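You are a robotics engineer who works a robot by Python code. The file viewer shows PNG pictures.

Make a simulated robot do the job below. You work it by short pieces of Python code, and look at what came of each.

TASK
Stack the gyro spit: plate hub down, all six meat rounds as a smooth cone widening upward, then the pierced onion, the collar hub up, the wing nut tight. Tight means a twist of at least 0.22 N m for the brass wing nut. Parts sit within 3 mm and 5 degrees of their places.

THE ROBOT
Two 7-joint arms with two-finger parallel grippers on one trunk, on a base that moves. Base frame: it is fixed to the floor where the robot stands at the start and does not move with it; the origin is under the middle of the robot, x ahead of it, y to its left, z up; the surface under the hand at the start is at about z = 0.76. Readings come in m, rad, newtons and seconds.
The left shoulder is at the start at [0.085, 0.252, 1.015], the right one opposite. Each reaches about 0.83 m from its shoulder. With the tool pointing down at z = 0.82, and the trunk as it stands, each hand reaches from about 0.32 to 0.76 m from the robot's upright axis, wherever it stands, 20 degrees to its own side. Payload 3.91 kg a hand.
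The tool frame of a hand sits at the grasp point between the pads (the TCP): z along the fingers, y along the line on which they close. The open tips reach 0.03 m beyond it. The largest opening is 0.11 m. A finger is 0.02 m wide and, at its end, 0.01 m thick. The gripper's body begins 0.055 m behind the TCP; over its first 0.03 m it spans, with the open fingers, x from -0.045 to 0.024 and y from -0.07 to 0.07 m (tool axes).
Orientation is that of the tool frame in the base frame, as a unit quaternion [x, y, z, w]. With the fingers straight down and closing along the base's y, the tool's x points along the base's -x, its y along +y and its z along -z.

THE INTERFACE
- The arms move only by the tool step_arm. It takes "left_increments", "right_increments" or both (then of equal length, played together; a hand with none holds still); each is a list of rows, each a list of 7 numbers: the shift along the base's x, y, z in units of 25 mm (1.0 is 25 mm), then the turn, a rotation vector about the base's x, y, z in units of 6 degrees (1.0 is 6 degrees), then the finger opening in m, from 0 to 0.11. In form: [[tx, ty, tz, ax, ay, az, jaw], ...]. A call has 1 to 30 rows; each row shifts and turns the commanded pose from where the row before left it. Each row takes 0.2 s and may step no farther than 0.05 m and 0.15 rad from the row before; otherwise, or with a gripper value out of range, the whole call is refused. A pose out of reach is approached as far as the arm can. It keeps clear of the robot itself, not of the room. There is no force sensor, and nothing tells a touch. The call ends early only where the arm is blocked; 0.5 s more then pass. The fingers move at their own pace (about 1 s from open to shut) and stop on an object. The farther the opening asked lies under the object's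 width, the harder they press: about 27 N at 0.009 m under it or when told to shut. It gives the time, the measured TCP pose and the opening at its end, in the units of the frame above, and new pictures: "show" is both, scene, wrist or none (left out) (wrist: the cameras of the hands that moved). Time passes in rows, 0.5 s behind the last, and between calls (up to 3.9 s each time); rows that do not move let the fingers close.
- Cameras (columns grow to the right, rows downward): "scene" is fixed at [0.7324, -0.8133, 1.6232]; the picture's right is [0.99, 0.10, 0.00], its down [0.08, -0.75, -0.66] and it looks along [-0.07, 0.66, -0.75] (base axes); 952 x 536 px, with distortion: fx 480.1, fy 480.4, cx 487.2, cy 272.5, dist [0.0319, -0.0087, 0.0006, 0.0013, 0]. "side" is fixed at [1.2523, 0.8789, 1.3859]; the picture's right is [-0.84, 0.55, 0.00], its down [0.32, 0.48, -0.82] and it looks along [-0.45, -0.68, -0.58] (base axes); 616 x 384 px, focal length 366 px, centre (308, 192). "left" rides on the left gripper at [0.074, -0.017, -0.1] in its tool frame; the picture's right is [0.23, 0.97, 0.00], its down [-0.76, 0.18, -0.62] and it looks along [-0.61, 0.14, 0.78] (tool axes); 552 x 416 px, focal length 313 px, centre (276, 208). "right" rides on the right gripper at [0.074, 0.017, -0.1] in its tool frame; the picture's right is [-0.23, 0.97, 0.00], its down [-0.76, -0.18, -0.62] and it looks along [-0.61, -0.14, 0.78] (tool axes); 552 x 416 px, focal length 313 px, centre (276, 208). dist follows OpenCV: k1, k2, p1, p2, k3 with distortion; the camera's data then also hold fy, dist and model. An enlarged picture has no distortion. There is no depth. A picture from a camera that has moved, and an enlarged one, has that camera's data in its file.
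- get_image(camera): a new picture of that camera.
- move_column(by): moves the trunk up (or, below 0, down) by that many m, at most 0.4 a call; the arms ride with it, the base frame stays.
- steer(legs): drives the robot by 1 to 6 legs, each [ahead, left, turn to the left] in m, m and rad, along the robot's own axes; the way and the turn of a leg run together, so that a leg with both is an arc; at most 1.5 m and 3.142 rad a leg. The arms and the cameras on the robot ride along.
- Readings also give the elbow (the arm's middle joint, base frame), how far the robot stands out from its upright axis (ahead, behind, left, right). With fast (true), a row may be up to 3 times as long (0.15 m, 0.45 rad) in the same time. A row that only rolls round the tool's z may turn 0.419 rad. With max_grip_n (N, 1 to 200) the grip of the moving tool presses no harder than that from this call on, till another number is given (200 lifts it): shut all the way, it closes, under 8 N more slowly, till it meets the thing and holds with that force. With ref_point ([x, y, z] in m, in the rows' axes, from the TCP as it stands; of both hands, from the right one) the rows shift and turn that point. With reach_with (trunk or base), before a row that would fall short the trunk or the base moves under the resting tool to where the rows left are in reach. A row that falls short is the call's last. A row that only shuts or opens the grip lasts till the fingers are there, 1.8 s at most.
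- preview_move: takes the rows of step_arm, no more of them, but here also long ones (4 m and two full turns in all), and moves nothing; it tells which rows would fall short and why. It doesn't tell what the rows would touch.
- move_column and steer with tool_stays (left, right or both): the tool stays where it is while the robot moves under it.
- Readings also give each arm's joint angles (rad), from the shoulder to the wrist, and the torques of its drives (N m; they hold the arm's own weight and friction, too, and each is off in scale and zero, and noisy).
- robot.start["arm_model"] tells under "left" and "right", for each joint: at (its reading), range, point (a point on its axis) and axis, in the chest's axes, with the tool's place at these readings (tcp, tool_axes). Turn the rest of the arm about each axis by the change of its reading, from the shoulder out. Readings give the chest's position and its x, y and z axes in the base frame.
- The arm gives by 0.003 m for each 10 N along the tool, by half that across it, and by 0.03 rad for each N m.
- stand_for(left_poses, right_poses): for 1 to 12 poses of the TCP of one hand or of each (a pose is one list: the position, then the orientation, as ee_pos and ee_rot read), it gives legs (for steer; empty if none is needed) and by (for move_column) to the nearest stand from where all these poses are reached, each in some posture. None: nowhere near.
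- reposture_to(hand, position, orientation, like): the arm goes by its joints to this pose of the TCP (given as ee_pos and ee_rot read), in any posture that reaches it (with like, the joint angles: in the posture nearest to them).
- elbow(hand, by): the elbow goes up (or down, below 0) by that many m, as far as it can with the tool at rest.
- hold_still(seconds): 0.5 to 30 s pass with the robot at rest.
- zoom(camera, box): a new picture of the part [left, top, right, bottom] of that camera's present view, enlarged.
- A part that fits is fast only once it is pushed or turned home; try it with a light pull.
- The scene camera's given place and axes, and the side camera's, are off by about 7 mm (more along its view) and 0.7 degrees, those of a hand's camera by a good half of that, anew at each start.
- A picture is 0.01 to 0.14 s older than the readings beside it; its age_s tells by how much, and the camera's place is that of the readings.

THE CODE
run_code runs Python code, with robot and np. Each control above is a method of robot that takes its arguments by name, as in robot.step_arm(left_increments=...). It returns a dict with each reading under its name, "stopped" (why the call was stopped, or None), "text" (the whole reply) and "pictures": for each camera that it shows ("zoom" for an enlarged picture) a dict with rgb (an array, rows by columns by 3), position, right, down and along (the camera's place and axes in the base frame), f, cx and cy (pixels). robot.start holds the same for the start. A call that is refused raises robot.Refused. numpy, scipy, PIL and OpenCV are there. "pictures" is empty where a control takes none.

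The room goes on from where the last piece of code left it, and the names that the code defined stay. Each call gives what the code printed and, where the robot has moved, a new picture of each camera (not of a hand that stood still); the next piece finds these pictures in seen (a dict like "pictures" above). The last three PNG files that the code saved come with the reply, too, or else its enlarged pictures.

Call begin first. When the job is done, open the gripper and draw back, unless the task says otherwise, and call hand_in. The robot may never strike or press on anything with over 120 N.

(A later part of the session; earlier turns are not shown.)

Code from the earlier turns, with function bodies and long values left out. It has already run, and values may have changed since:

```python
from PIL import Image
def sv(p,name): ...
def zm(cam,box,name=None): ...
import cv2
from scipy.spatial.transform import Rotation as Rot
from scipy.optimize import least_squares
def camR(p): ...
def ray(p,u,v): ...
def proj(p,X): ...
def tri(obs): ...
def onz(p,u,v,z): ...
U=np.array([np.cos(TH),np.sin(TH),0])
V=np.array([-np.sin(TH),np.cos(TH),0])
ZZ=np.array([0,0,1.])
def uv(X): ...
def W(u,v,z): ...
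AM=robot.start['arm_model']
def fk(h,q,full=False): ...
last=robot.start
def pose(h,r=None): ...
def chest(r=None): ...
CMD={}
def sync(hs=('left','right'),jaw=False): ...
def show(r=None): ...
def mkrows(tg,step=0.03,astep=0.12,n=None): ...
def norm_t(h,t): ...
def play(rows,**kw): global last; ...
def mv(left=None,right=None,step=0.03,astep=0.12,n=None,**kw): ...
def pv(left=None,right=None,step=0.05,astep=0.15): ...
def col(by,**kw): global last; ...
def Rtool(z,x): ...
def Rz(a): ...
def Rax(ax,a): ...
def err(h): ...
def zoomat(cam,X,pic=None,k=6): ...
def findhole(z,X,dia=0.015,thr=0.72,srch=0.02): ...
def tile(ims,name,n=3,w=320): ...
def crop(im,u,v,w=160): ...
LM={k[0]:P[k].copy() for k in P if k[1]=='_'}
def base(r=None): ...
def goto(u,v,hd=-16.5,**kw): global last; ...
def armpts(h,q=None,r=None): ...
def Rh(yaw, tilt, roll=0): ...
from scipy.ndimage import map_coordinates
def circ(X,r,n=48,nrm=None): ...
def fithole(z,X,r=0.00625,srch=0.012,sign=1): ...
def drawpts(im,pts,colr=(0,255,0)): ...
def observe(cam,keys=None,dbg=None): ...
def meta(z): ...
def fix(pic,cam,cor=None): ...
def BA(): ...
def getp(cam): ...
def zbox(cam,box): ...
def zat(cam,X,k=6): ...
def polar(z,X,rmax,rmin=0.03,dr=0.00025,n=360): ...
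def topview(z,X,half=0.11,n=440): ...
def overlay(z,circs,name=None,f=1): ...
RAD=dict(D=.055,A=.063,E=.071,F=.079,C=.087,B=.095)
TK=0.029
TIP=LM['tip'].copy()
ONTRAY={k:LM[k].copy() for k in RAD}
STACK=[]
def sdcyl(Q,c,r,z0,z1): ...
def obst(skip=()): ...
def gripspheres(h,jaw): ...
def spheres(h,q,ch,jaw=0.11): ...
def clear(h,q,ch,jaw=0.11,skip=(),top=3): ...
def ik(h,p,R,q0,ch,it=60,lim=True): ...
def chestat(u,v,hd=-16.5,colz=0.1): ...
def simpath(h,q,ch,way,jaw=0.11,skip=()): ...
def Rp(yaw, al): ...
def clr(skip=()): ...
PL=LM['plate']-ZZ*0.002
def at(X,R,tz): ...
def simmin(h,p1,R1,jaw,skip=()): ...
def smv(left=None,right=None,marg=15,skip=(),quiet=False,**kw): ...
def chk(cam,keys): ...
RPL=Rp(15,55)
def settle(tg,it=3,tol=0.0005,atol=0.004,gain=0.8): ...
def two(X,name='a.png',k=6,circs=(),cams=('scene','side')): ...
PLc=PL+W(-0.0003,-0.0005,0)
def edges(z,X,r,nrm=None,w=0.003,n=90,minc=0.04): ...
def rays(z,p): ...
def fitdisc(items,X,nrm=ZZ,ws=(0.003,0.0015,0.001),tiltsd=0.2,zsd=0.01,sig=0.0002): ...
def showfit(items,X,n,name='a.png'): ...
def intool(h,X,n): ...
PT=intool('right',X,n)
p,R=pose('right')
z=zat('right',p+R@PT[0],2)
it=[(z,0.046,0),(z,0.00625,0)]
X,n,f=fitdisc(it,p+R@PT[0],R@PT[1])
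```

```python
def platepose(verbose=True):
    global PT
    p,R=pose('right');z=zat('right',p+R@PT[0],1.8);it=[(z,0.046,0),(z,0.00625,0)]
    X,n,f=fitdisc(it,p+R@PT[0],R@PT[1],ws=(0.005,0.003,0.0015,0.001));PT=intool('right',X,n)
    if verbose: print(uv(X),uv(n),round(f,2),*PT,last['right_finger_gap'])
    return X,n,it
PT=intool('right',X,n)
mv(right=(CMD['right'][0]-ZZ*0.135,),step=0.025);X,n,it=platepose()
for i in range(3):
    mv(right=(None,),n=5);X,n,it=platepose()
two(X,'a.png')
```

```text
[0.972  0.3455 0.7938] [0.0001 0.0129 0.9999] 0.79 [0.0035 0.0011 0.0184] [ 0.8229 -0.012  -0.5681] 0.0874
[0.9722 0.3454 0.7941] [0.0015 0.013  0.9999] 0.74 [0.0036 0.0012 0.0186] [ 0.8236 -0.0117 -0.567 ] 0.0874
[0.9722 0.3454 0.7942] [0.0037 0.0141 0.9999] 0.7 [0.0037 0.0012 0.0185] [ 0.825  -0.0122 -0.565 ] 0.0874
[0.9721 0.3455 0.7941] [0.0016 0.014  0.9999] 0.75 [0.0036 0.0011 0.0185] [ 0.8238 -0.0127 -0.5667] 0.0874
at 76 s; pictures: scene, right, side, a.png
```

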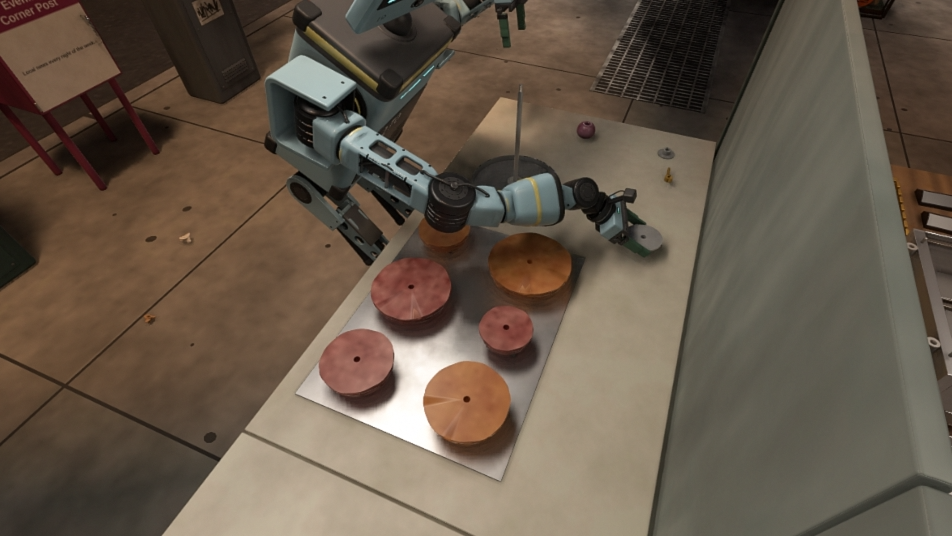

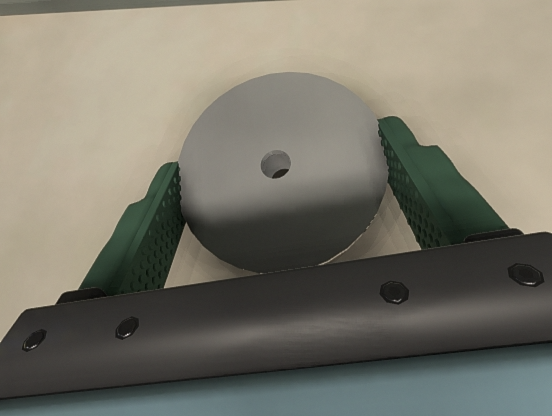

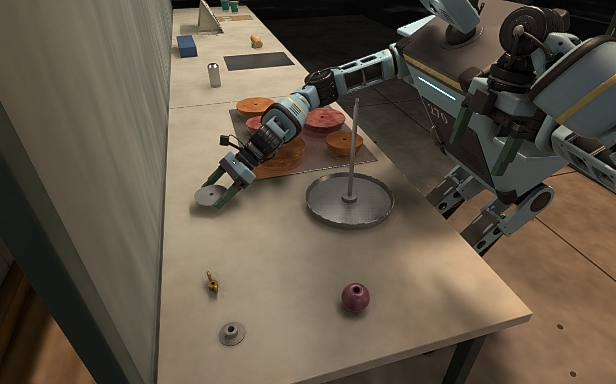

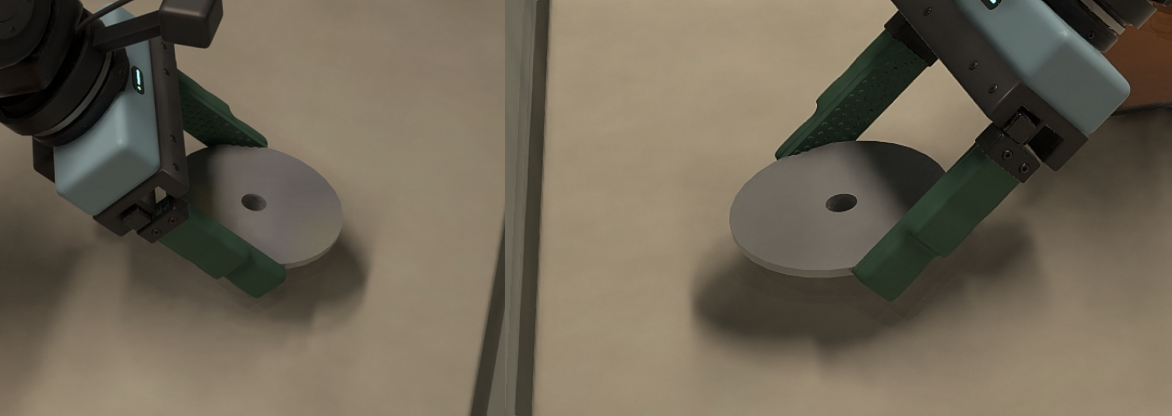

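```python
def place(X,R,off): return X-R@off,R
smv(right=(CMD['right'][0]+ZZ*0.16,),step=0.025,marg=5)
smv(right=place(W(0.78,0.33,1.12),Rp(45,55),PT[0]),step=0.025,astep=0.06)
RS=Rp(70,55)
smv(right=place(TIP+ZZ*0.055,RS,PT[0]),step=0.02,astep=0.06)
smv(right=place(TIP+ZZ*0.036,RS,PT[0]),step=0.01,marg=5)
X,n,it=platepose()
zs=[zat(c,X-ZZ*0.01) for c in('scene','side')]
it2=[(z,r,0) for z in zs for r in(0.046,0.00625)]
X2,n2,f=fitdisc(it2,X,n);print('fixed cams',uv(X2),uv(n2),f,'rel tip',uv(X2-TIP)*1000);showfit(it2,X2,n2)
```

```text
right [0.9546 0.3416 0.9644] [1.6 1.3 1.1] [-0.5  6.  -0.1] [2.079, 0.267, -1.442, 1.155, -2.307, 0.901, 0.815] [(100, 'wall', 'finger'), (155, 'C', 'elbow'), (159, 'A', 'elbow')]
right [0.7667 0.3209 1.1282] [0.4 2.3 0.6] [-6.1  2.5 -5.8] [2.313, 0.675, -1.26, 1.815, -1.716, 1.063, 0.452] [(148, 'spit', 'body'), (222, 'C', 'upper'), (229, 'spit', 'wrist')]
right [0.597  0.4331 1.1278] [ 1.   2.8 -0.1] [-5.4  3.9 -2.5] [2.334, 0.543, -1.192, 2.128, -1.59, 1.019, 0.518] [(53, 'spit', 'finger'), (177, 'spit', 'wrist'), (230, 'C', 'upper')]
right [0.597  0.4313 1.1093] [0.5 1.1 0.4] [-5.   5.2 -4.8] [2.299, 0.555, -1.213, 2.161, -1.639, 0.998, 0.534] [(42, 'spit', 'finger'), (164, 'spit', 'wrist'), (225, 'C', 'upper')]
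[0.6026 0.4481 1.1007] [-0.0046  0.0163  0.9999] 0.68 [ 0.0032 -0.0006  0.0194] [ 0.8229 -0.0111 -0.568 ] 0.0874
fixed cams [0.6023 0.4469 1.1023] [-0.0109  0.012   0.9999] 0.7455197132616488 rel tip [-1.4493  0.9856 36.9692]
at 83 s; pictures: scene, right, side, a.png
```

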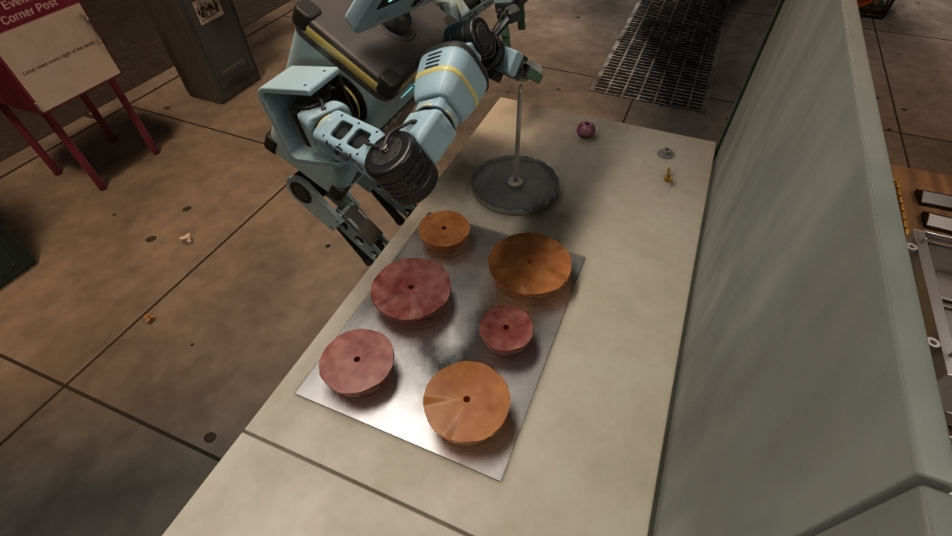

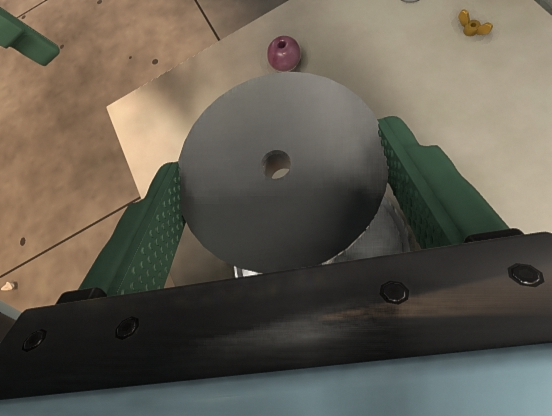

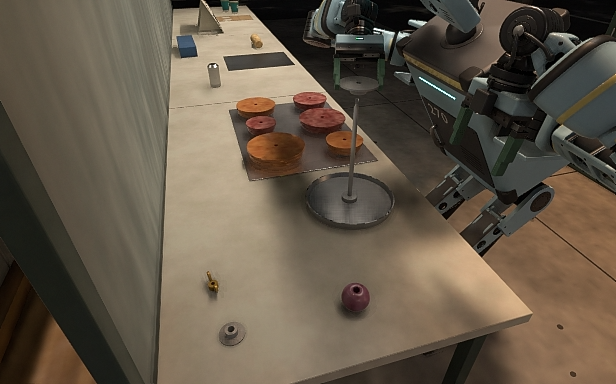

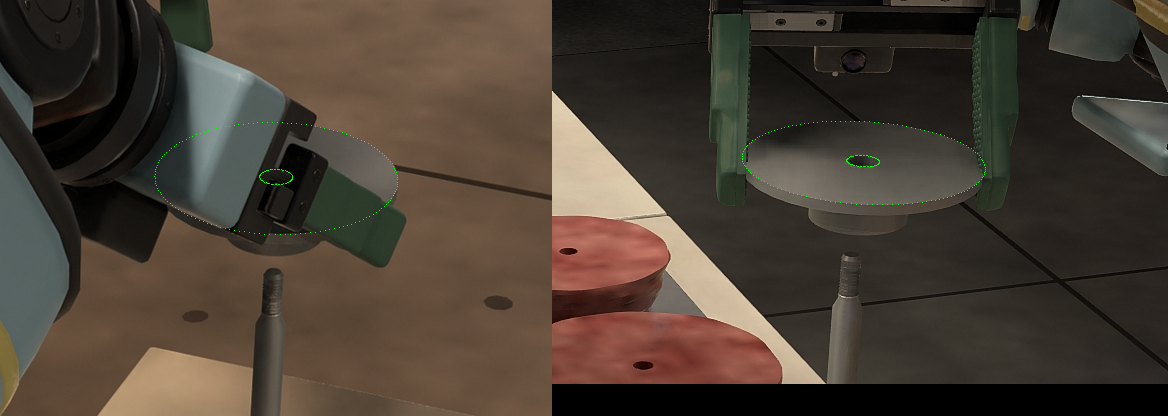

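```python
def shift(hs,d=(0,0,0),rv=None,about=None,**kw):
    t={}
    for h in hs:
        p,R,j=CMD[h]
        if rv is not None:
            Q=Rot.from_rotvec(rv).as_matrix();p=about+Q@(p-about);R=Q@R
        t[h]=(p+np.array(d),R)
    return mv(**t,**kw)
nn=(n+n2)/2;nn/=np.linalg.norm(nn)
shift(['right'],W(0.0012,-0.001,-0.005),np.cross(nn,ZZ),X2)
def pl2():
    X,n,it=platepose()
    zs=[zat(c,X-ZZ*0.01) for c in('scene','side')]
    it2=[(z,r,0) for z in zs for r in(0.046,)]
    X2,n2,f=fitdisc(it2,X+W(0,-0.001,0.0015),n);print('  fixed cams',uv(n2),round(f,2),'rel tip',uv(X2-TIP)*1000,*err('right'),last['right_joint torques']);showfit(it2,X2,n2)
    return X2,n2
X2,n2=pl2()
if np.linalg.norm((X2-TIP)[:2])<0.0015:
    shift(['right'],-ZZ*0.018,step=0.003);X2,n2=pl2()
```

```text
[0.605  0.4489 1.0955] [0.0038 0.0071 1.    ] 0.74 [ 0.0042 -0.001   0.021 ] [ 0.826  -0.0125 -0.5636] 0.0874
  fixed cams [-0.0022 -0.0024  1.    ] 0.73 rel tip [ 0.6845  0.5004 31.6068] [1.4 0.7 0.3] [-4.3  5.1 -5.4] [16.09, -0.71, 9.77, -2.84, -0.57, -1.14, 0.03]
[0.6045 0.4496 1.0767] [0.0038 0.007  1.    ] 0.74 [ 0.0042 -0.0002  0.0207] [ 0.8255 -0.0109 -0.5643] 0.0874
  fixed cams [-0.0029 -0.0035  1.    ] 0.71 rel tip [-0.9869  1.1621 13.248 ] [ 0.6  2.2 -0.7] [-5.9  4.3 -6.2] [15.29, -0.81, 9.85, -2.96, -0.62, -1.21, -0.03]
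at 86 s; pictures: scene, right, side, a.png
```

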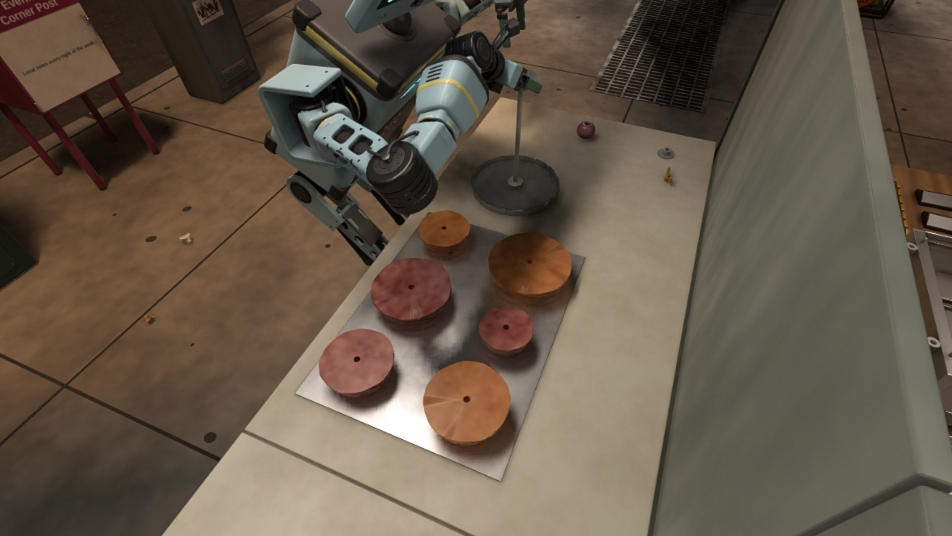

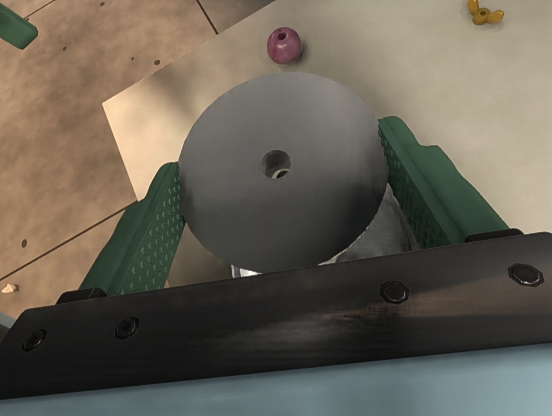

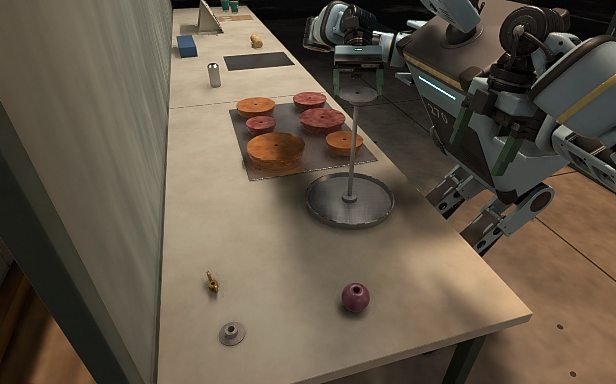

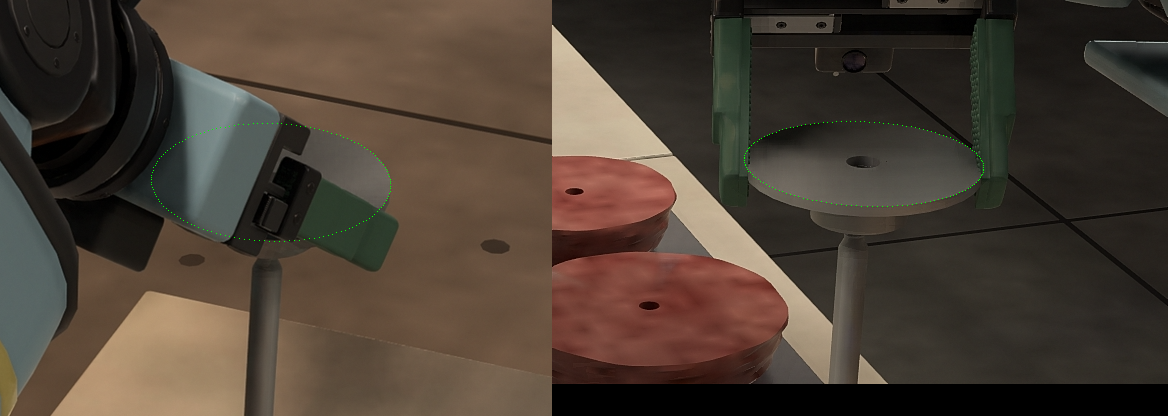

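```python
shift(['right'],W(0.0007,-0.001,-0.002))
PT0=PT[0].copy()
for dz,st in[(0.015,0.002),(0.025,0.003),(0.04,0.005),(0.05,0.006),(0.06,0.006),(0.05,0.006)]:
    smv(right=(CMD['right'][0]-ZZ*dz,),step=st,marg=5,quiet=True)
    X,n,it=platepose();print('   ',*err('right'),last['right_joint torques'],clear('right',last['right_joint angles'],chest(),0.088))
    if np.linalg.norm(PT[0]-PT0)>0.005 or n[2]<0.998: print('slip');break
two(X,'a.png',5)
```

```text
Traceback (most recent call last):
  File "code25", line 5, in <module>
    smv(right=(CMD['right'][0]-ZZ*dz,),step=st,marg=5,quiet=True)
    ~~~^^^^^^^^^^^^^^^^^^^^^^^^^^^^^^^^^^^^^^^^^^^^^^^^^^^^^^^^^^
  File "code18", line 12, in smv
    if w[0]<marg: raise RuntimeError('too close %s %s'%(h,w))
                  ^^^^^^^^^^^^^^^^^^^^^^^^^^^^^^^^^^^^^^^^^^^
RuntimeError: too close right (-8, 'spit', 'finger')
at 86 s; pictures: scene, side
```

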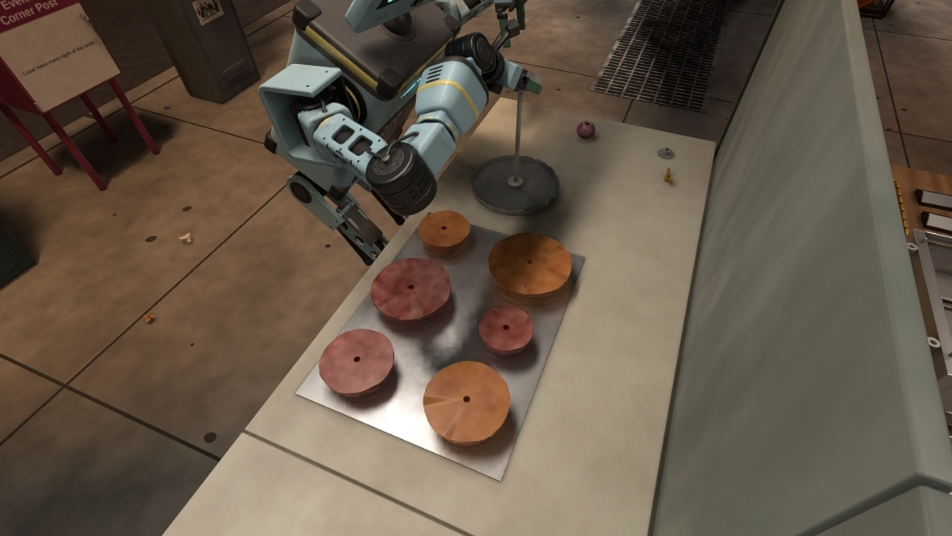

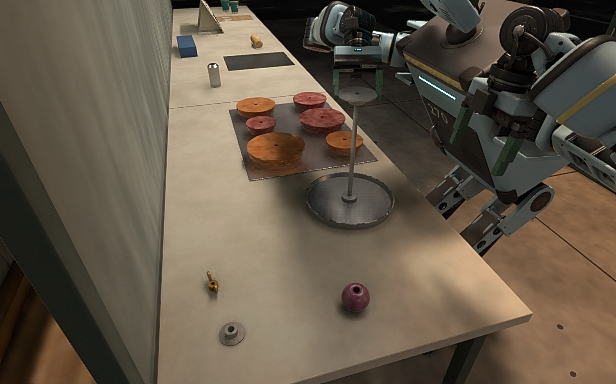

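```python
_simmin=simmin
def simmin(h,p1,R1,jaw,skip=()): return _simmin(h,p1,R1,last[h+'_finger_gap'] if jaw==CMD[h][2] else jaw,skip)
for dz,st in[(0.015,0.002),(0.025,0.003),(0.04,0.005),(0.05,0.006),(0.06,0.006),(0.05,0.006)]:
    smv(right=(CMD['right'][0]-ZZ*dz,),step=st,marg=5,quiet=True)
    X,n,it=platepose();print('   ',*err('right'),last['right_joint torques'],clear('right',last['right_joint angles'],chest(),0.088))
    if np.linalg.norm(PT[0]-PT0)>0.005 or n[2]<0.998: print('slip');break
two(X,'a.png',5)
```

```text
[0.605  0.4473 1.0601] [-0.0042  0.0053  1.    ] 0.76 [ 0.0039 -0.0015  0.021 ] [ 0.8229 -0.0177 -0.5679] 0.0874
    [1.1 0.3 0.2] [-5.9  4.3 -6.2] [14.98, 0.68, 9.75, -2.84, -0.69, -1.04, -0.07] [(36, 'spit', 'finger'), (140, 'spit', 'wrist'), (197, 'C', 'elbow')]
[0.6053 0.4476 1.0354] [-0.0178 -0.0037  0.9998] 0.76 [ 0.0061 -0.0003  0.0198] [ 0.8171 -0.0278 -0.5759] 0.0874
    [ 0.3  0.8 -2.1] [-3.1  2.7 -5. ] [15.19, 1.13, 9.61, -2.53, -0.72, -0.72, -0.04] [(36, 'spit', 'finger'), (127, 'spit', 'wrist'), (183, 'C', 'elbow')]
[0.6053 0.4469 0.9944] [-0.0161 -0.0079  0.9998] 0.71 [0.0047 0.     0.0205] [ 0.8138 -0.0259 -0.5806] 0.0874
    [ 0.   0.6 -1.4] [-4.3  5.1 -5.4] [16.36, 0.2, 10.23, -1.9, -0.8, -0.83, 0.02] [(36, 'spit', 'finger'), (113, 'spit', 'wrist'), (160, 'C', 'elbow')]
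[0.6053 0.4483 0.9436] [-0.0088 -0.012   0.9999] 0.74 [ 0.004  -0.0014  0.0206] [ 0.8127 -0.0161 -0.5825] 0.0874
    [ 1.6  1.4 -1.6] [-5.9  4.3 -6.2] [15.6, -0.3, 9.99, 0.33, -0.6, -1.05, -0.03] [(35, 'spit', 'finger'), (107, 'spit', 'wrist'), (126, 'C', 'elbow')]
[0.6063 0.4475 0.8838] [-0.0053 -0.0129  0.9999] 0.76 [0.0036 0.0005 0.0198] [ 0.8134 -0.0141 -0.5815] 0.0874
    [ 1.4  2.1 -1.6] [-4.3  5.1 -5.4] [15.8, 0.1, 10.12, 2.11, -0.6, -0.99, -0.01] [(34, 'spit', 'cam'), (83, 'pan', 'finger'), (84, 'C', 'elbow')]
[0.6039 0.4463 0.8326] [-0.0033 -0.016   0.9999] 0.78 [ 0.0026 -0.0008  0.0208] [ 0.8129 -0.0095 -0.5823] 0.0874
    [-0.4  0.8 -1.4] [-4.3  3.1 -8.2] [14.7, 0.24, 9.76, 3.25, -0.53, -0.9, 0.02] [(34, 'pan', 'finger'), (35, 'spit', 'cam'), (55, 'C', 'elbow')]
at 99 s; pictures: scene, right, side, a.png
```

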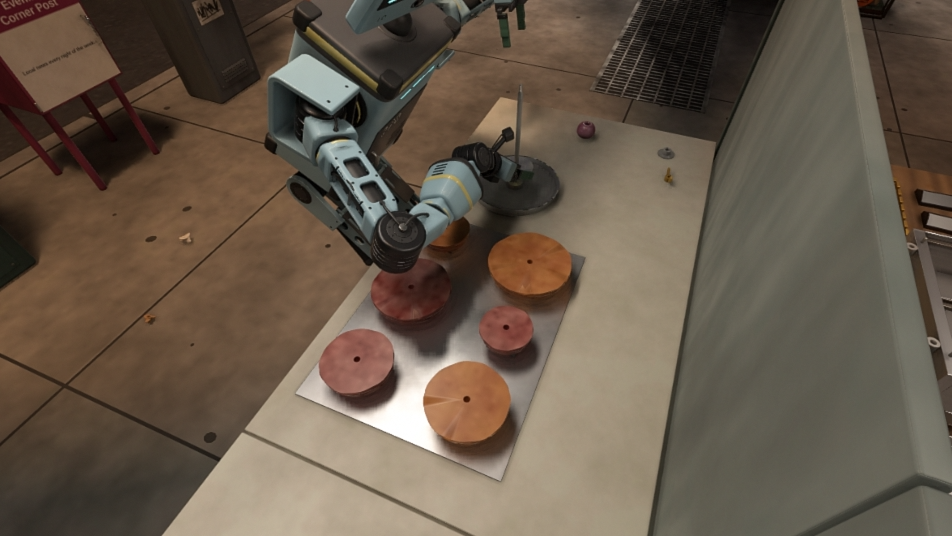

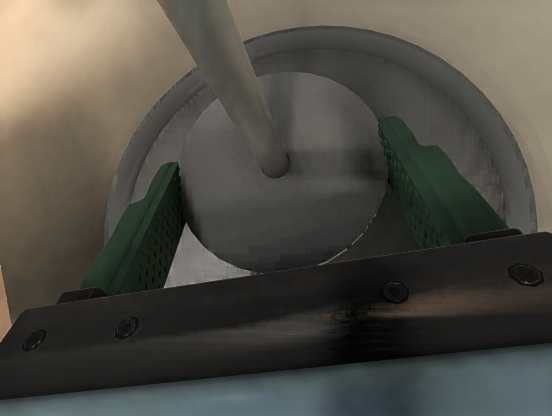

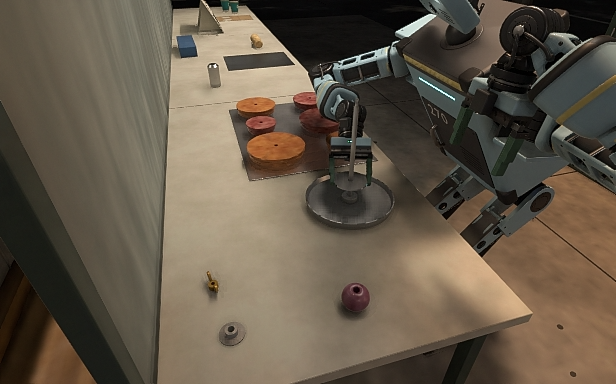

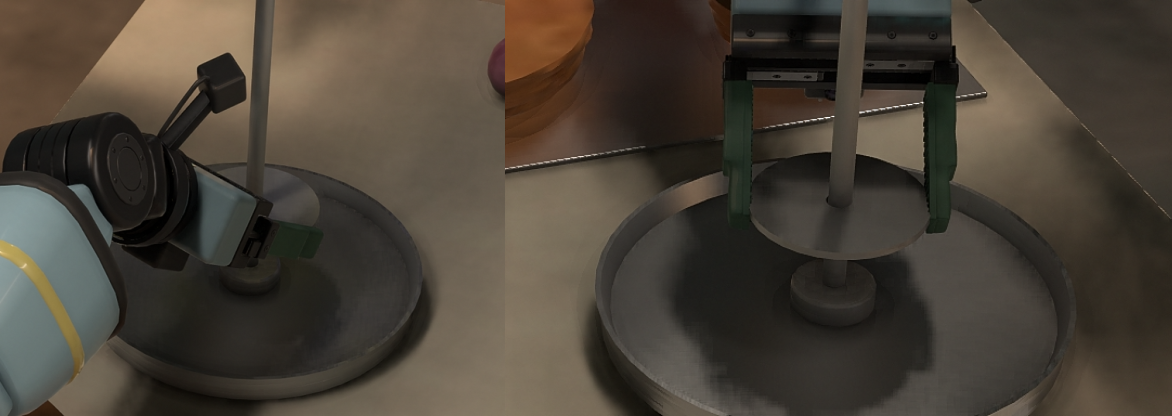

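```python
_gs=gripspheres
def gripspheres(h,jaw): return np.vstack([_gs(h,jaw),[(-0.038,0,-0.088,0.022,3)]])
shift(['right'],-ZZ*0.019,step=0.004)
for i in range(6):
    shift(['right'],-ZZ*0.002)
    e=err('right');print(pose('right')[0][2],*e,last['right_joint torques'])
    if e[0][2]>0.8: break
X,n,it=platepose();clr()
zs=two(X,'a.png',5)
```

```text
0.8207 [ 0.8  0.3 -2. ] [-5.9  4.3 -6.2] [14.77, -0.14, 9.63, 3.49, -0.41, -1.21, -0.05]
0.8194 [ 0.   1.2 -1.3] [-8.3  5.1 -6.6] [14.31, 0.03, 9.87, 4.16, -0.48, -1.11, 0.03]
0.8171 [ 0.5  1.5 -1.6] [-6.8  3.8 -4.6] [14.3, -0.9, 9.58, 3.81, -0.53, -1.21, -0.02]
0.816 [ 0.5  2.6 -0.7] [-6.8  3.8 -4.6] [14.34, -0.82, 9.63, 3.86, -0.54, -1.23, 0.0]
0.8158 [0.6 2.7 1.1] [-3.2  4.6 -2.2] [12.77, 0.15, 8.17, 3.21, -0.31, -0.87, -0.06]
[0.6058 0.4473 0.8072] [-0.005  -0.0169  0.9998] 0.82 [0.0032 0.0012 0.0197] [ 0.812  -0.0128 -0.5835] 0.0874
  clear left [(232, 'spit', 'finger'), (251, 'table', 'elbow'), (280, 'table', 'finger')]
  clear right [(6, 'pan', 'finger'), (31, 'table', 'finger'), (34, 'spit', 'cam')]
at 103 s; pictures: scene, right, side, a.png
```

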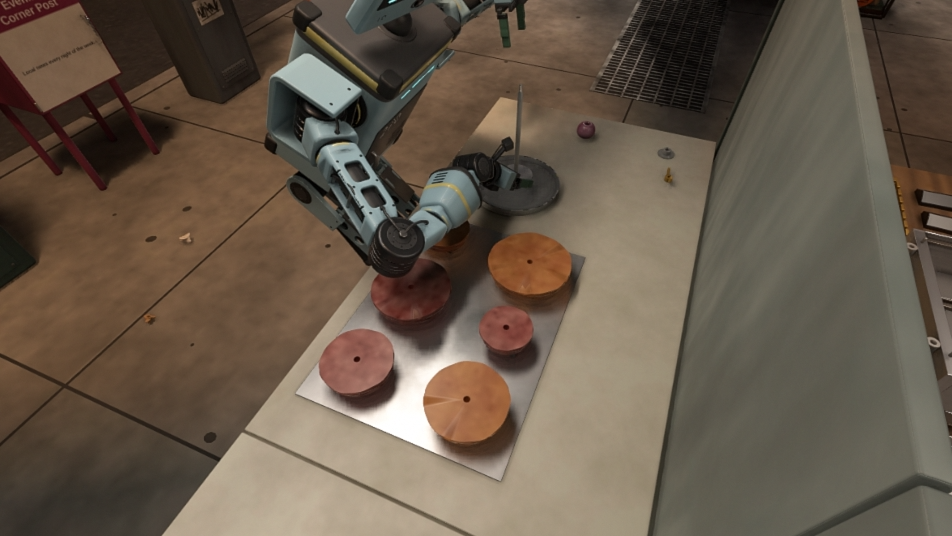

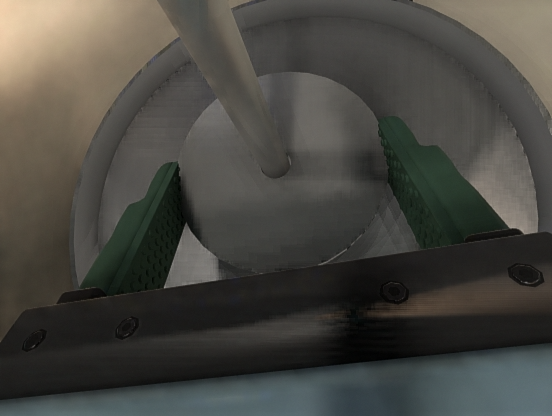

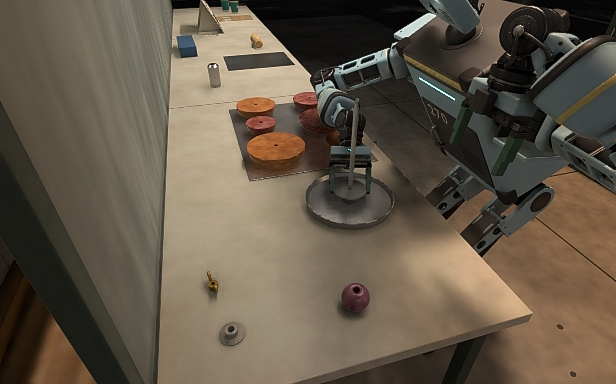

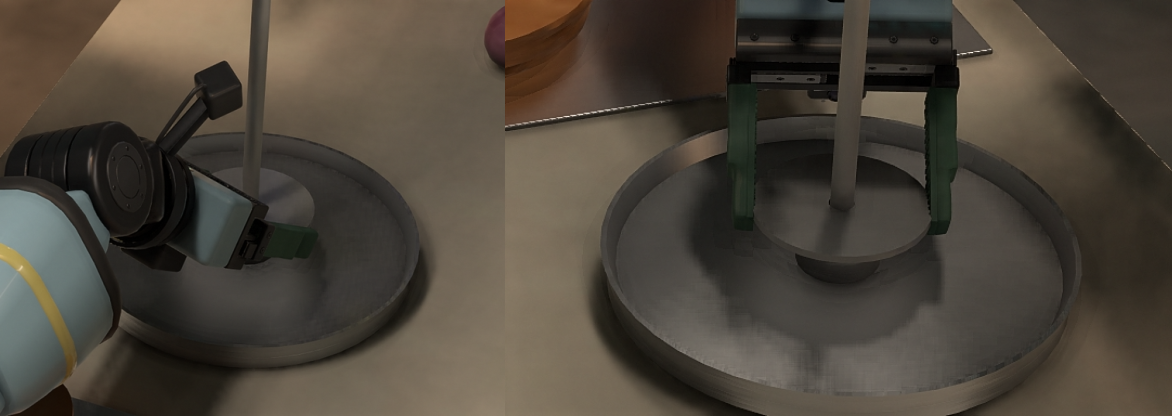

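```python
shift(['right'],ZZ*0.001)
mv(right=(None,None,0.11),n=2)
smv(right=(CMD['right'][0]-RS[:,2]*0.03+ZZ*0.03,),step=0.01,marg=3)
smv(right=(CMD['right'][0]-RS[:,2]*0.09+ZZ*0.06,),step=0.02)
X=TIP.copy();X[2]=0.8085
zs=[zat(c,X) for c in('scene','side')];it2=[(z,0.046,0) for z in zs]
X2,n2,f=fitdisc(it2,X);print(uv(X2),uv(n2),f);showfit(it2,X2,n2)
rng=np.random.default_rng(0)
ch=chestat(0.18,0.15,colz=0.1)
for h,s in(('left',1),('right',-1)):
    for top in(1,0):
        R=Rp(-90*s,40) if top else Rp(-90*s,40)@Rz(180)
        rg=np.array(AM[h]['range']);sols=[]
        for i in range(40):
            q,e=ik(h,W(0.68,0.15+0.08*s,0.82),R,rng.uniform(rg[:,0],rg[:,1]),ch,100)
            if e<1e-3 and 1.5<q[0]<2.4 and q[2]<-0.8: sols.append(q)
        print(h,top);[print('   ',np.round(q,2)) for q in sorted(sols,key=lambda q:q[4])[::2]]
```

```text
right [0.5914 0.4043 0.862 ] [ 0.9 -0.8 -0.9] [-3.1  2.7 -5. ] [1.77, 0.705, -1.518, 2.3, -2.335, 0.73, 0.553] [(48, 'spit', 'finger'), (54, 'pan', 'finger'), (69, 'C', 'elbow')]
right [0.566  0.335  0.9735] [ 0.6 -0.8 -1.1] [-3.1  2.7 -5. ] [2.073, 0.977, -1.417, 2.499, -1.862, 0.747, 0.449] [(98, 'spit', 'finger'), (159, 'C', 'elbow'), (160, 'A', 'palm')]
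[0.6041 0.4458 0.8082] [-0.0045 -0.0011  1.    ] 0.8930817610062893
code17:54: RuntimeWarning: divide by zero encountered in scalar divide
  q=np.clip(q+dq*min(1,0.3/np.abs(dq).max()),rg[:,0],rg[:,1])
left 1
    [ 1.84  0.71 -1.7   1.74 -1.32  0.75 -0.76]
    [ 2.32  0.51 -2.38  1.74 -0.49  0.37 -1.3 ]
    [ 2.06  0.67 -2.    1.74  2.05 -0.58  2.28]
left 0
    [ 1.69  0.72 -1.49  1.74 -1.44  0.88  2.42]
    [ 1.57  0.7  -1.33  1.74  1.62 -0.97 -0.71]
    [ 2.18  0.62 -2.16  1.74  2.24 -0.48 -0.98]
right 1
    [ 1.65  0.71 -1.43  1.74 -1.47  0.91 -0.72]
    [ 2.02  0.68 -1.94  1.74  1.99 -0.61  2.31]
right 0
    [ 1.71  0.72 -1.52  1.74 -1.43  0.86  2.41]
    [ 2.17  0.62 -2.15  1.74 -0.92  0.49  2.17]
at 108 s; pictures: scene, right, side, a.png
```

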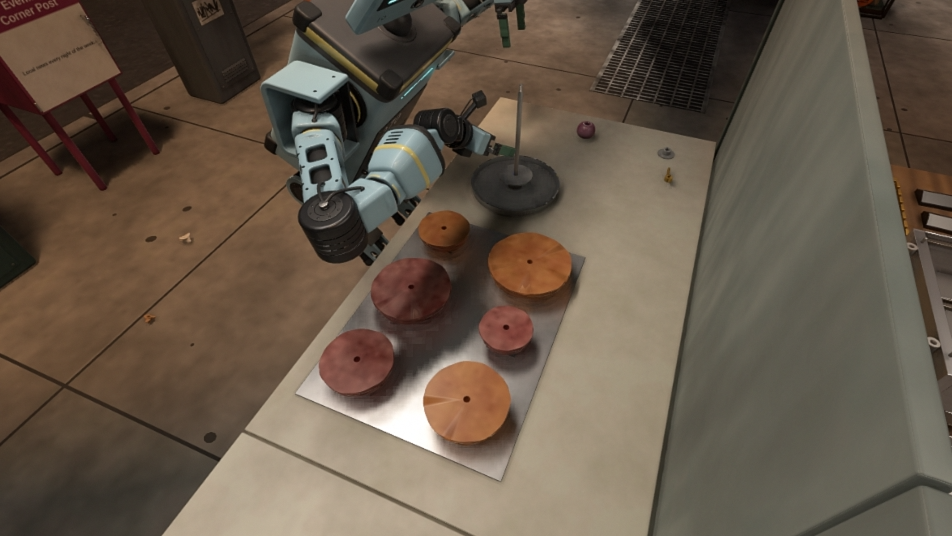

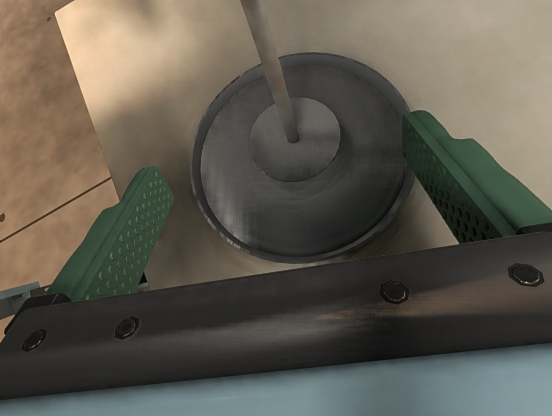

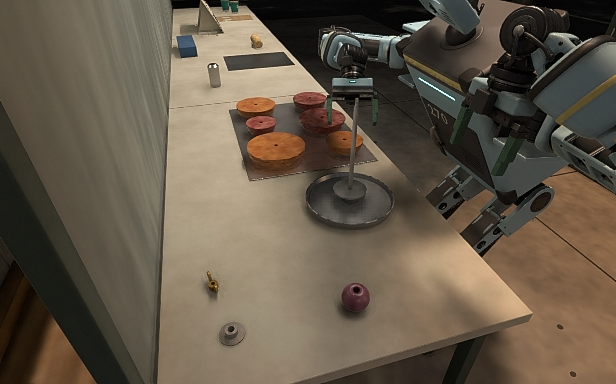

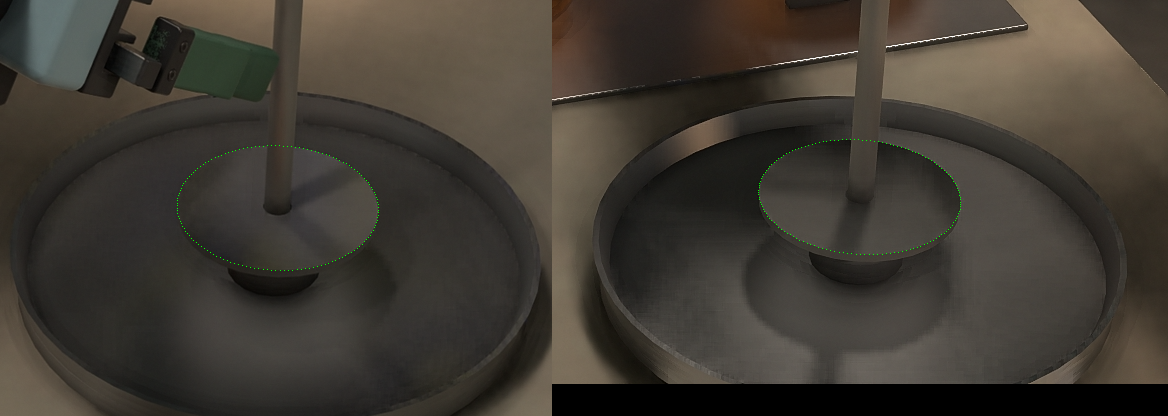

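```python
ZPL=0.8082;AL=35;DC=0.016;COR_T=np.array([0.009,0,0.030])
def rc(k): return RAD[k]-0.008*DC/TK
def jawof(k): return float(min(0.11,round(2*rc(k)*np.sin(np.radians(36)),3)))
def grasp(k,top,psi=0,out=0.0,back=0.0,al=None):
    al=al or AL;j=jawof(k);d=np.sqrt(rc(k)**2-(j/2)**2)+out;t={}
    for h,s in(('left',1),('right',-1)):
        R=Rp(-90*s+psi,al);e=Rz(psi)@V*s
        t[h]=(top-ZZ*DC+e*d-R@COR_T-R[:,2]*back,R,j)
    return t
QN=np.array([1.9,0.75,-1.5,1.74,-1.4,0.9,-0.7])
def simpair(k,ch,way,skip=()):
    for h in('left','right'):
        p,R,j=way[0][h];q,e=ik(h,p,R,QN,ch,200)
        simpath(h,q,ch,[w[h][:2] for w in way[1:]],j,skip)
full=dict(ONTRAY)
for k,b in dict(D=(0.18,-0.1),A=(0.05,0.0),E=(0.05,-0.2),F=(0.18,-0.2),C=(0.05,-0.05),B=(0.2,-0.08)).items():
    print(k,b,jawof(k));c=LM[k]
    simpair(k,chestat(*b,colz=0.1),[grasp(k,c+ZZ*0.05,out=0.012,back=0.04),grasp(k,c,out=0.012),grasp(k,W(b[0]+0.45,b[1],1.13))],skip=(k,))
    ONTRAY.pop(k)
    STACK.append(k)
STACK.clear();ONTRAY.update(full)
for k,zt in(('D',ZPL+TK),('B',ZPL+6*TK)):
    print('spit',k);simpair(k,chestat(0.13,0.446,colz=0.1),[grasp(k,TIP+ZZ*0.06),grasp(k,TIP+ZZ*0.05),grasp(k,np.r_[TIP[:2],zt])])
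```

```text
D (0.18, -0.1) 0.059
   left [0.759 0.038 0.816] err 0.0 [ 1.79  0.66 -1.54  1.39 -1.25  1.01 -1.01] [(5, 'B', 'finger'), (28, 'table', 'finger'), (42, 'spit', 'elbow'), (99, 'B', 'wrist')]
   left [ 0.63  -0.034  1.133] err 0.0 [ 2.34  0.69 -1.35  1.87 -1.06  1.29 -0.32] [(29, 'B', 'finger'), (39, 'spit', 'elbow'), (55, 'table', 'finger'), (90, 'C', 'finger')]
   right [ 0.759 -0.117  0.816] err 0.0 [ 1.8   0.39 -1.56  1.31 -1.36  0.95 -0.81] [(6, 'F', 'finger'), (28, 'table', 'finger'), (99, 'F', 'wrist'), (107, 'E', 'body')]
   right [ 0.63  -0.166  1.133] err 0.0 [ 2.32  0.69 -1.33  1.87 -1.07  1.3  -0.31] [(22, 'F', 'finger'), (55, 'table', 'finger'), (108, 'E', 'body'), (109, 'C', 'finger')]
A (0.05, 0.0) 0.069
   left [0.515 0.261 0.815] err 0.0 [ 1.72  1.14 -1.55  1.83 -1.24  0.96 -1.09] [(28, 'table', 'finger'), (41, 'spit', 'wrist'), (51, 'sD', 'body'), (54, 'pan', 'body')]
   left [0.5   0.072 1.133] err 0.0 [ 2.31  0.7  -1.32  1.88 -1.07  1.31 -0.32] [(53, 'table', 'finger'), (61, 'spit', 'wrist'), (75, 'sD', 'body'), (79, 'pan', 'body')]
   right [0.515 0.093 0.815] err 0.0 [ 1.83  0.26 -1.69  1.63 -1.69  0.81 -0.23] [(11, 'C', 'finger'), (28, 'table', 'finger'), (93, 'B', 'finger'), (99, 'C', 'wrist')]
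   right [ 0.5   -0.072  1.133] err 0.0 [ 2.31  0.7  -1.31  1.88 -1.08  1.32 -0.31] [(17, 'C', 'finger'), (55, 'table', 'finger'), (98, 'B', 'finger'), (126, 'C', 'wrist')]
E (0.05, -0.2) 0.078
   left [ 0.518 -0.127  0.815] err 0.0 [ 1.79  0.72 -1.64  1.87 -1.56  0.84 -0.53] [(11, 'C', 'finger'), (28, 'table', 'finger'), (99, 'C', 'wrist'), (113, 'F', 'finger')]
   left [ 0.5   -0.121  1.133] err 0.0 [ 2.31  0.72 -1.32  1.88 -1.06  1.32 -0.33] [(29, 'C', 'finger'), (57, 'table', 'finger'), (116, 'F', 'finger'), (128, 'C', 'wrist')]
   right [ 0.518 -0.308  0.815] err 0.0 [ 1.78  0.81 -1.62  1.89 -1.51  0.85 -0.62] [(28, 'table', 'finger'), (116, 'F', 'finger'), (153, 'table', 'wrist'), (181, 'C', 'finger')]
   right [ 0.5   -0.279  1.133] err 0.0 [ 2.31  0.72 -1.32  1.88 -1.07  1.32 -0.33] [(57, 'table', 'finger'), (117, 'F', 'finger'), (178, 'C', 'finger'), (182, 'table', 'wrist')]
F (0.18, -0.2) 0.088
   left [ 0.748 -0.117  0.815] err 0.0 [ 1.79  0.57 -1.56  1.43 -1.33  0.96 -0.87] [(28, 'table', 'finger'), (72, 'C', 'body'), (84, 'B', 'palm'), (111, 'B', 'wrist')]
   left [ 0.63  -0.115  1.133] err 0.0 [ 2.32  0.74 -1.33  1.89 -1.05  1.31 -0.34] [(54, 'table', 'finger'), (79, 'C', 'body'), (99, 'B', 'palm'), (102, 'C', 'finger')]
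   right [ 0.748 -0.311  0.815] err 0.0 [ 1.79  0.63 -1.55  1.45 -1.3   0.97 -0.93] [(28, 'table', 'finger'), (153, 'table', 'wrist'), (230, 'C', 'finger'), (275, 'wall', 'body')]
   right [ 0.63  -0.285  1.133] err 0.0 [ 2.33  0.74 -1.34  1.89 -1.05  1.31 -0.35] [(54, 'table', 'finger'), (179, 'table', 'wrist'), (219, 'C', 'finger'), (228, 'table', 'elbow')]
C (0.05, -0.05) 0.097
   left [0.529 0.085 0.815] err 0.0 [ 1.77  0.86 -1.6   1.85 -1.44  0.88 -0.73] [(28, 'table', 'finger'), (59, 'B', 'body'), (71, 'B', 'finger'), (86, 'sF', 'fore')]
   left [0.5   0.041 1.133] err 0.0 [ 2.31  0.76 -1.32  1.89 -1.05  1.33 -0.35] [(57, 'table', 'finger'), (77, 'B', 'finger'), (99, 'sF', 'fore'), (123, 'sE', 'fore')]
   right [ 0.529 -0.121  0.815] err 0.0 [ 1.79  0.7  -1.63  1.82 -1.53  0.85 -0.56] [(28, 'table', 'finger'), (153, 'table', 'wrist'), (200, 'B', 'finger'), (318, 'B', 'wrist')]
   right [ 0.5   -0.141  1.133] err 0.0 [ 2.31  0.76 -1.32  1.89 -1.05  1.33 -0.35] [(57, 'table', 'finger'), (182, 'table', 'wrist'), (204, 'B', 'finger'), (232, 'table', 'elbow')]
B (0.2, -0.08) 0.106
   left [0.745 0.261 0.815] err 0.0 [ 1.73  1.03 -1.47  1.37 -1.08  1.18 -1.43] [(-42, 'spit', 'fore'), (-24, 'sC', 'fore'), (5, 'sF', 'fore'), (27, 'sC', 'body')]
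   left [0.65  0.018 1.133] err 0.0 [ 2.31  0.77 -1.32  1.89 -1.04  1.33 -0.37] [(-26, 'spit', 'fore'), (-6, 'sC', 'fore'), (23, 'sF', 'fore'), (47, 'spit', 'elbow')]
   right [0.745 0.04  0.815] err 0.0 [ 1.81  0.09 -1.61  1.2  -1.47  0.88 -0.57] [(28, 'table', 'finger'), (153, 'table', 'wrist'), (267, 'pan', 'finger'), (278, 'wall', 'body')]
   right [ 0.65  -0.178  1.133] err 0.0 [ 2.3   0.77 -1.3   1.89 -1.05  1.34 -0.36] [(51, 'table', 'finger'), (176, 'table', 'wrist'), (220, 'table', 'elbow'), (283, 'pan', 'finger')]
spit D
   left [0.604 0.512 1.119] err 0.0 [ 2.29  0.67 -1.35  1.81 -1.1   1.3  -0.37] [(57, 'spit', 'finger'), (208, 'spit', 'wrist'), (306, 'pan', 'finger'), (324, 'table', 'upper')]
   left [0.604 0.512 0.841] err 0.0 [ 1.84  0.7  -1.62  1.87 -1.52  0.87 -0.5 ] [(28, 'pan', 'finger'), (33, 'spit', 'cam'), (46, 'spit', 'finger'), (53, 'table', 'finger')]
   right [0.604 0.38  1.119] err 0.0 [ 2.29  0.67 -1.35  1.81 -1.1   1.3  -0.37] [(57, 'spit', 'finger'), (208, 'spit', 'wrist'), (280, 'C', 'elbow'), (293, 'A', 'upper')]
   right [0.604 0.38  0.841] err 0.0 [ 1.84  0.71 -1.62  1.87 -1.52  0.87 -0.5 ] [(28, 'pan', 'finger'), (33, 'spit', 'cam'), (46, 'spit', 'finger'), (53, 'table', 'finger')]
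spit B
   left [0.604 0.544 1.119] err 0.0 [ 2.28  0.75 -1.34  1.83 -1.07  1.33 -0.43] [(93, 'spit', 'finger'), (230, 'spit', 'wrist'), (306, 'pan', 'finger'), (324, 'table', 'upper')]
   left [0.604 0.544 0.986] err 0.0 [ 2.07  0.81 -1.47  1.95 -1.27  1.11 -0.48] [(82, 'spit', 'cam'), (86, 'spit', 'finger'), (155, 'spit', 'wrist'), (173, 'pan', 'finger')]
   right [0.604 0.348 1.119] err 0.0 [ 2.28  0.75 -1.34  1.83 -1.07  1.33 -0.43] [(93, 'spit', 'finger'), (230, 'spit', 'wrist'), (276, 'C', 'elbow'), (296, 'A', 'upper')]
   right [0.604 0.348 0.986] err 0.0 [ 2.07  0.81 -1.47  1.95 -1.27  1.11 -0.48] [(82, 'spit', 'cam'), (86, 'spit', 'finger'), (155, 'spit', 'wrist'), (173, 'pan', 'finger')]
at 108 s; pictures: none, as the robot has not moved
```

```python
import itertools,warnings
warnings.filterwarnings('ignore')
def evalstand(k,u,v,hd,psi,colz=0.1):
    ch=chestat(u,v,hd-16.5,colz);w=[];qs=[]
    for h in('left','right'):
        q=QN
        for g in (grasp(k,LM[k]+ZZ*0.1,psi,out=0.012,back=0.04),grasp(k,LM[k],psi,out=0.012)):
            p,R,j=g[h];q,e=ik(h,p,R,q,ch,60)
            if e>1e-3: return None
            w+=[c for c in clear(h,q,ch,j,(k,),4) if c[1]!='table']
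        qs.append(q)
    return min(w),qs
ONTRAY={'B':LM['B']};STACK[:]=list('DAEFC');out=[]
for u,v,hd,psi in itertools.product((0.2,0.23),(-0.3,-0.2,-0.1),(0,15,30,45),(0,15,30,45)):
    r=evalstand('B',u,v,hd,psi)
    if r and min(r[1][0][3],r[1][1][3])>0.6: out.append((r[0],(u,v,hd,psi),np.round(r[1][0],2),np.round(r[1][1],2)))
for o in sorted(out,key=lambda o:-o[0][0])[:14]: print(*o)
ONTRAY=dict(full);STACK.clear()
```

```text
(-3, 'sC', 'wrist') (0.2, -0.2, 45, 45) [ 1.81  0.13 -1.52  0.86 -1.27  1.03 -1.01] [ 1.78  0.65 -1.46  0.99 -1.12  1.22 -1.39]
(-3, 'sC', 'fore') (0.2, -0.1, 30, 45) [ 1.82  0.54 -1.63  1.54 -1.56  0.8  -0.39] [ 1.8   0.46 -1.48  0.9  -1.12  1.32 -1.52]
(-3, 'sC', 'wrist') (0.2, -0.1, 45, 45) [ 1.81  0.12 -1.6   1.17 -1.43  0.9  -0.65] [ 1.74  0.96 -1.48  1.32 -1.1   1.18 -1.4 ]
(-3, 'sC', 'wrist') (0.23, -0.2, 45, 45) [ 1.81  0.25 -1.54  1.07 -1.31  0.99 -0.92] [ 1.78  0.7  -1.48  1.16 -1.14  1.15 -1.29]
(-3, 'sC', 'wrist') (0.23, -0.1, 45, 45) [ 1.82  0.22 -1.62  1.33 -1.48  0.87 -0.57] [ 1.74  1.   -1.5   1.46 -1.13  1.11 -1.31]
(-5, 'sC', 'fore') (0.23, -0.1, 30, 45) [ 1.82  0.62 -1.65  1.67 -1.61  0.78 -0.32] [ 1.79  0.53 -1.5   1.1  -1.15  1.25 -1.41]
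(-21, 'sC', 'fore') (0.23, -0.2, 0, 0) [ 1.69  1.16 -1.45  1.18 -0.99  1.34 -1.72] [ 1.8  -0.27 -1.62  0.88 -1.49  0.87 -0.53]
(-22, 'sC', 'fore') (0.2, -0.2, 0, 0) [ 1.71  1.05 -1.43  1.01 -1.01  1.4  -1.75] [ 1.79 -0.36 -1.57  0.62 -1.41  0.92 -0.74]
(-23, 'sC', 'fore') (0.23, -0.2, 15, 0) [ 1.79  0.64 -1.45  0.77 -1.09  1.48 -1.79] [ 1.85  0.16 -1.67  1.32 -1.66  0.78 -0.17]
(-25, 'spit', 'fore') (0.2, -0.1, 0, 0) [ 1.72  1.04 -1.47  1.32 -1.06  1.21 -1.48] [ 1.81  0.02 -1.61  1.13 -1.47  0.88 -0.58]
(-26, 'sC', 'fore') (0.23, -0.2, 30, 15) [ 1.82  0.32 -1.47  0.65 -1.11  1.38 -1.62] [ 1.82  0.52 -1.6   1.43 -1.49  0.83 -0.51]
(-26, 'sC', 'fore') (0.23, -0.1, 0, 15) [ 1.72  1.28 -1.55  1.71 -1.15  0.92 -1.13] [ 1.8  -0.06 -1.56  0.94 -1.3   1.04 -0.99]
(-27, 'sC', 'fore') (0.2, -0.1, 0, 15) [ 1.72  1.2  -1.52  1.6  -1.13  0.96 -1.16] [ 1.8  -0.16 -1.52  0.68 -1.25  1.11 -1.16]
(-29, 'sC', 'fore') (0.2, -0.2, 15, 15) [ 1.77  0.76 -1.45  1.01 -1.09  1.27 -1.49] [ 1.81  0.   -1.53  0.81 -1.31  1.   -0.93]
at 108 s; pictures: none, as the robot has not moved
```

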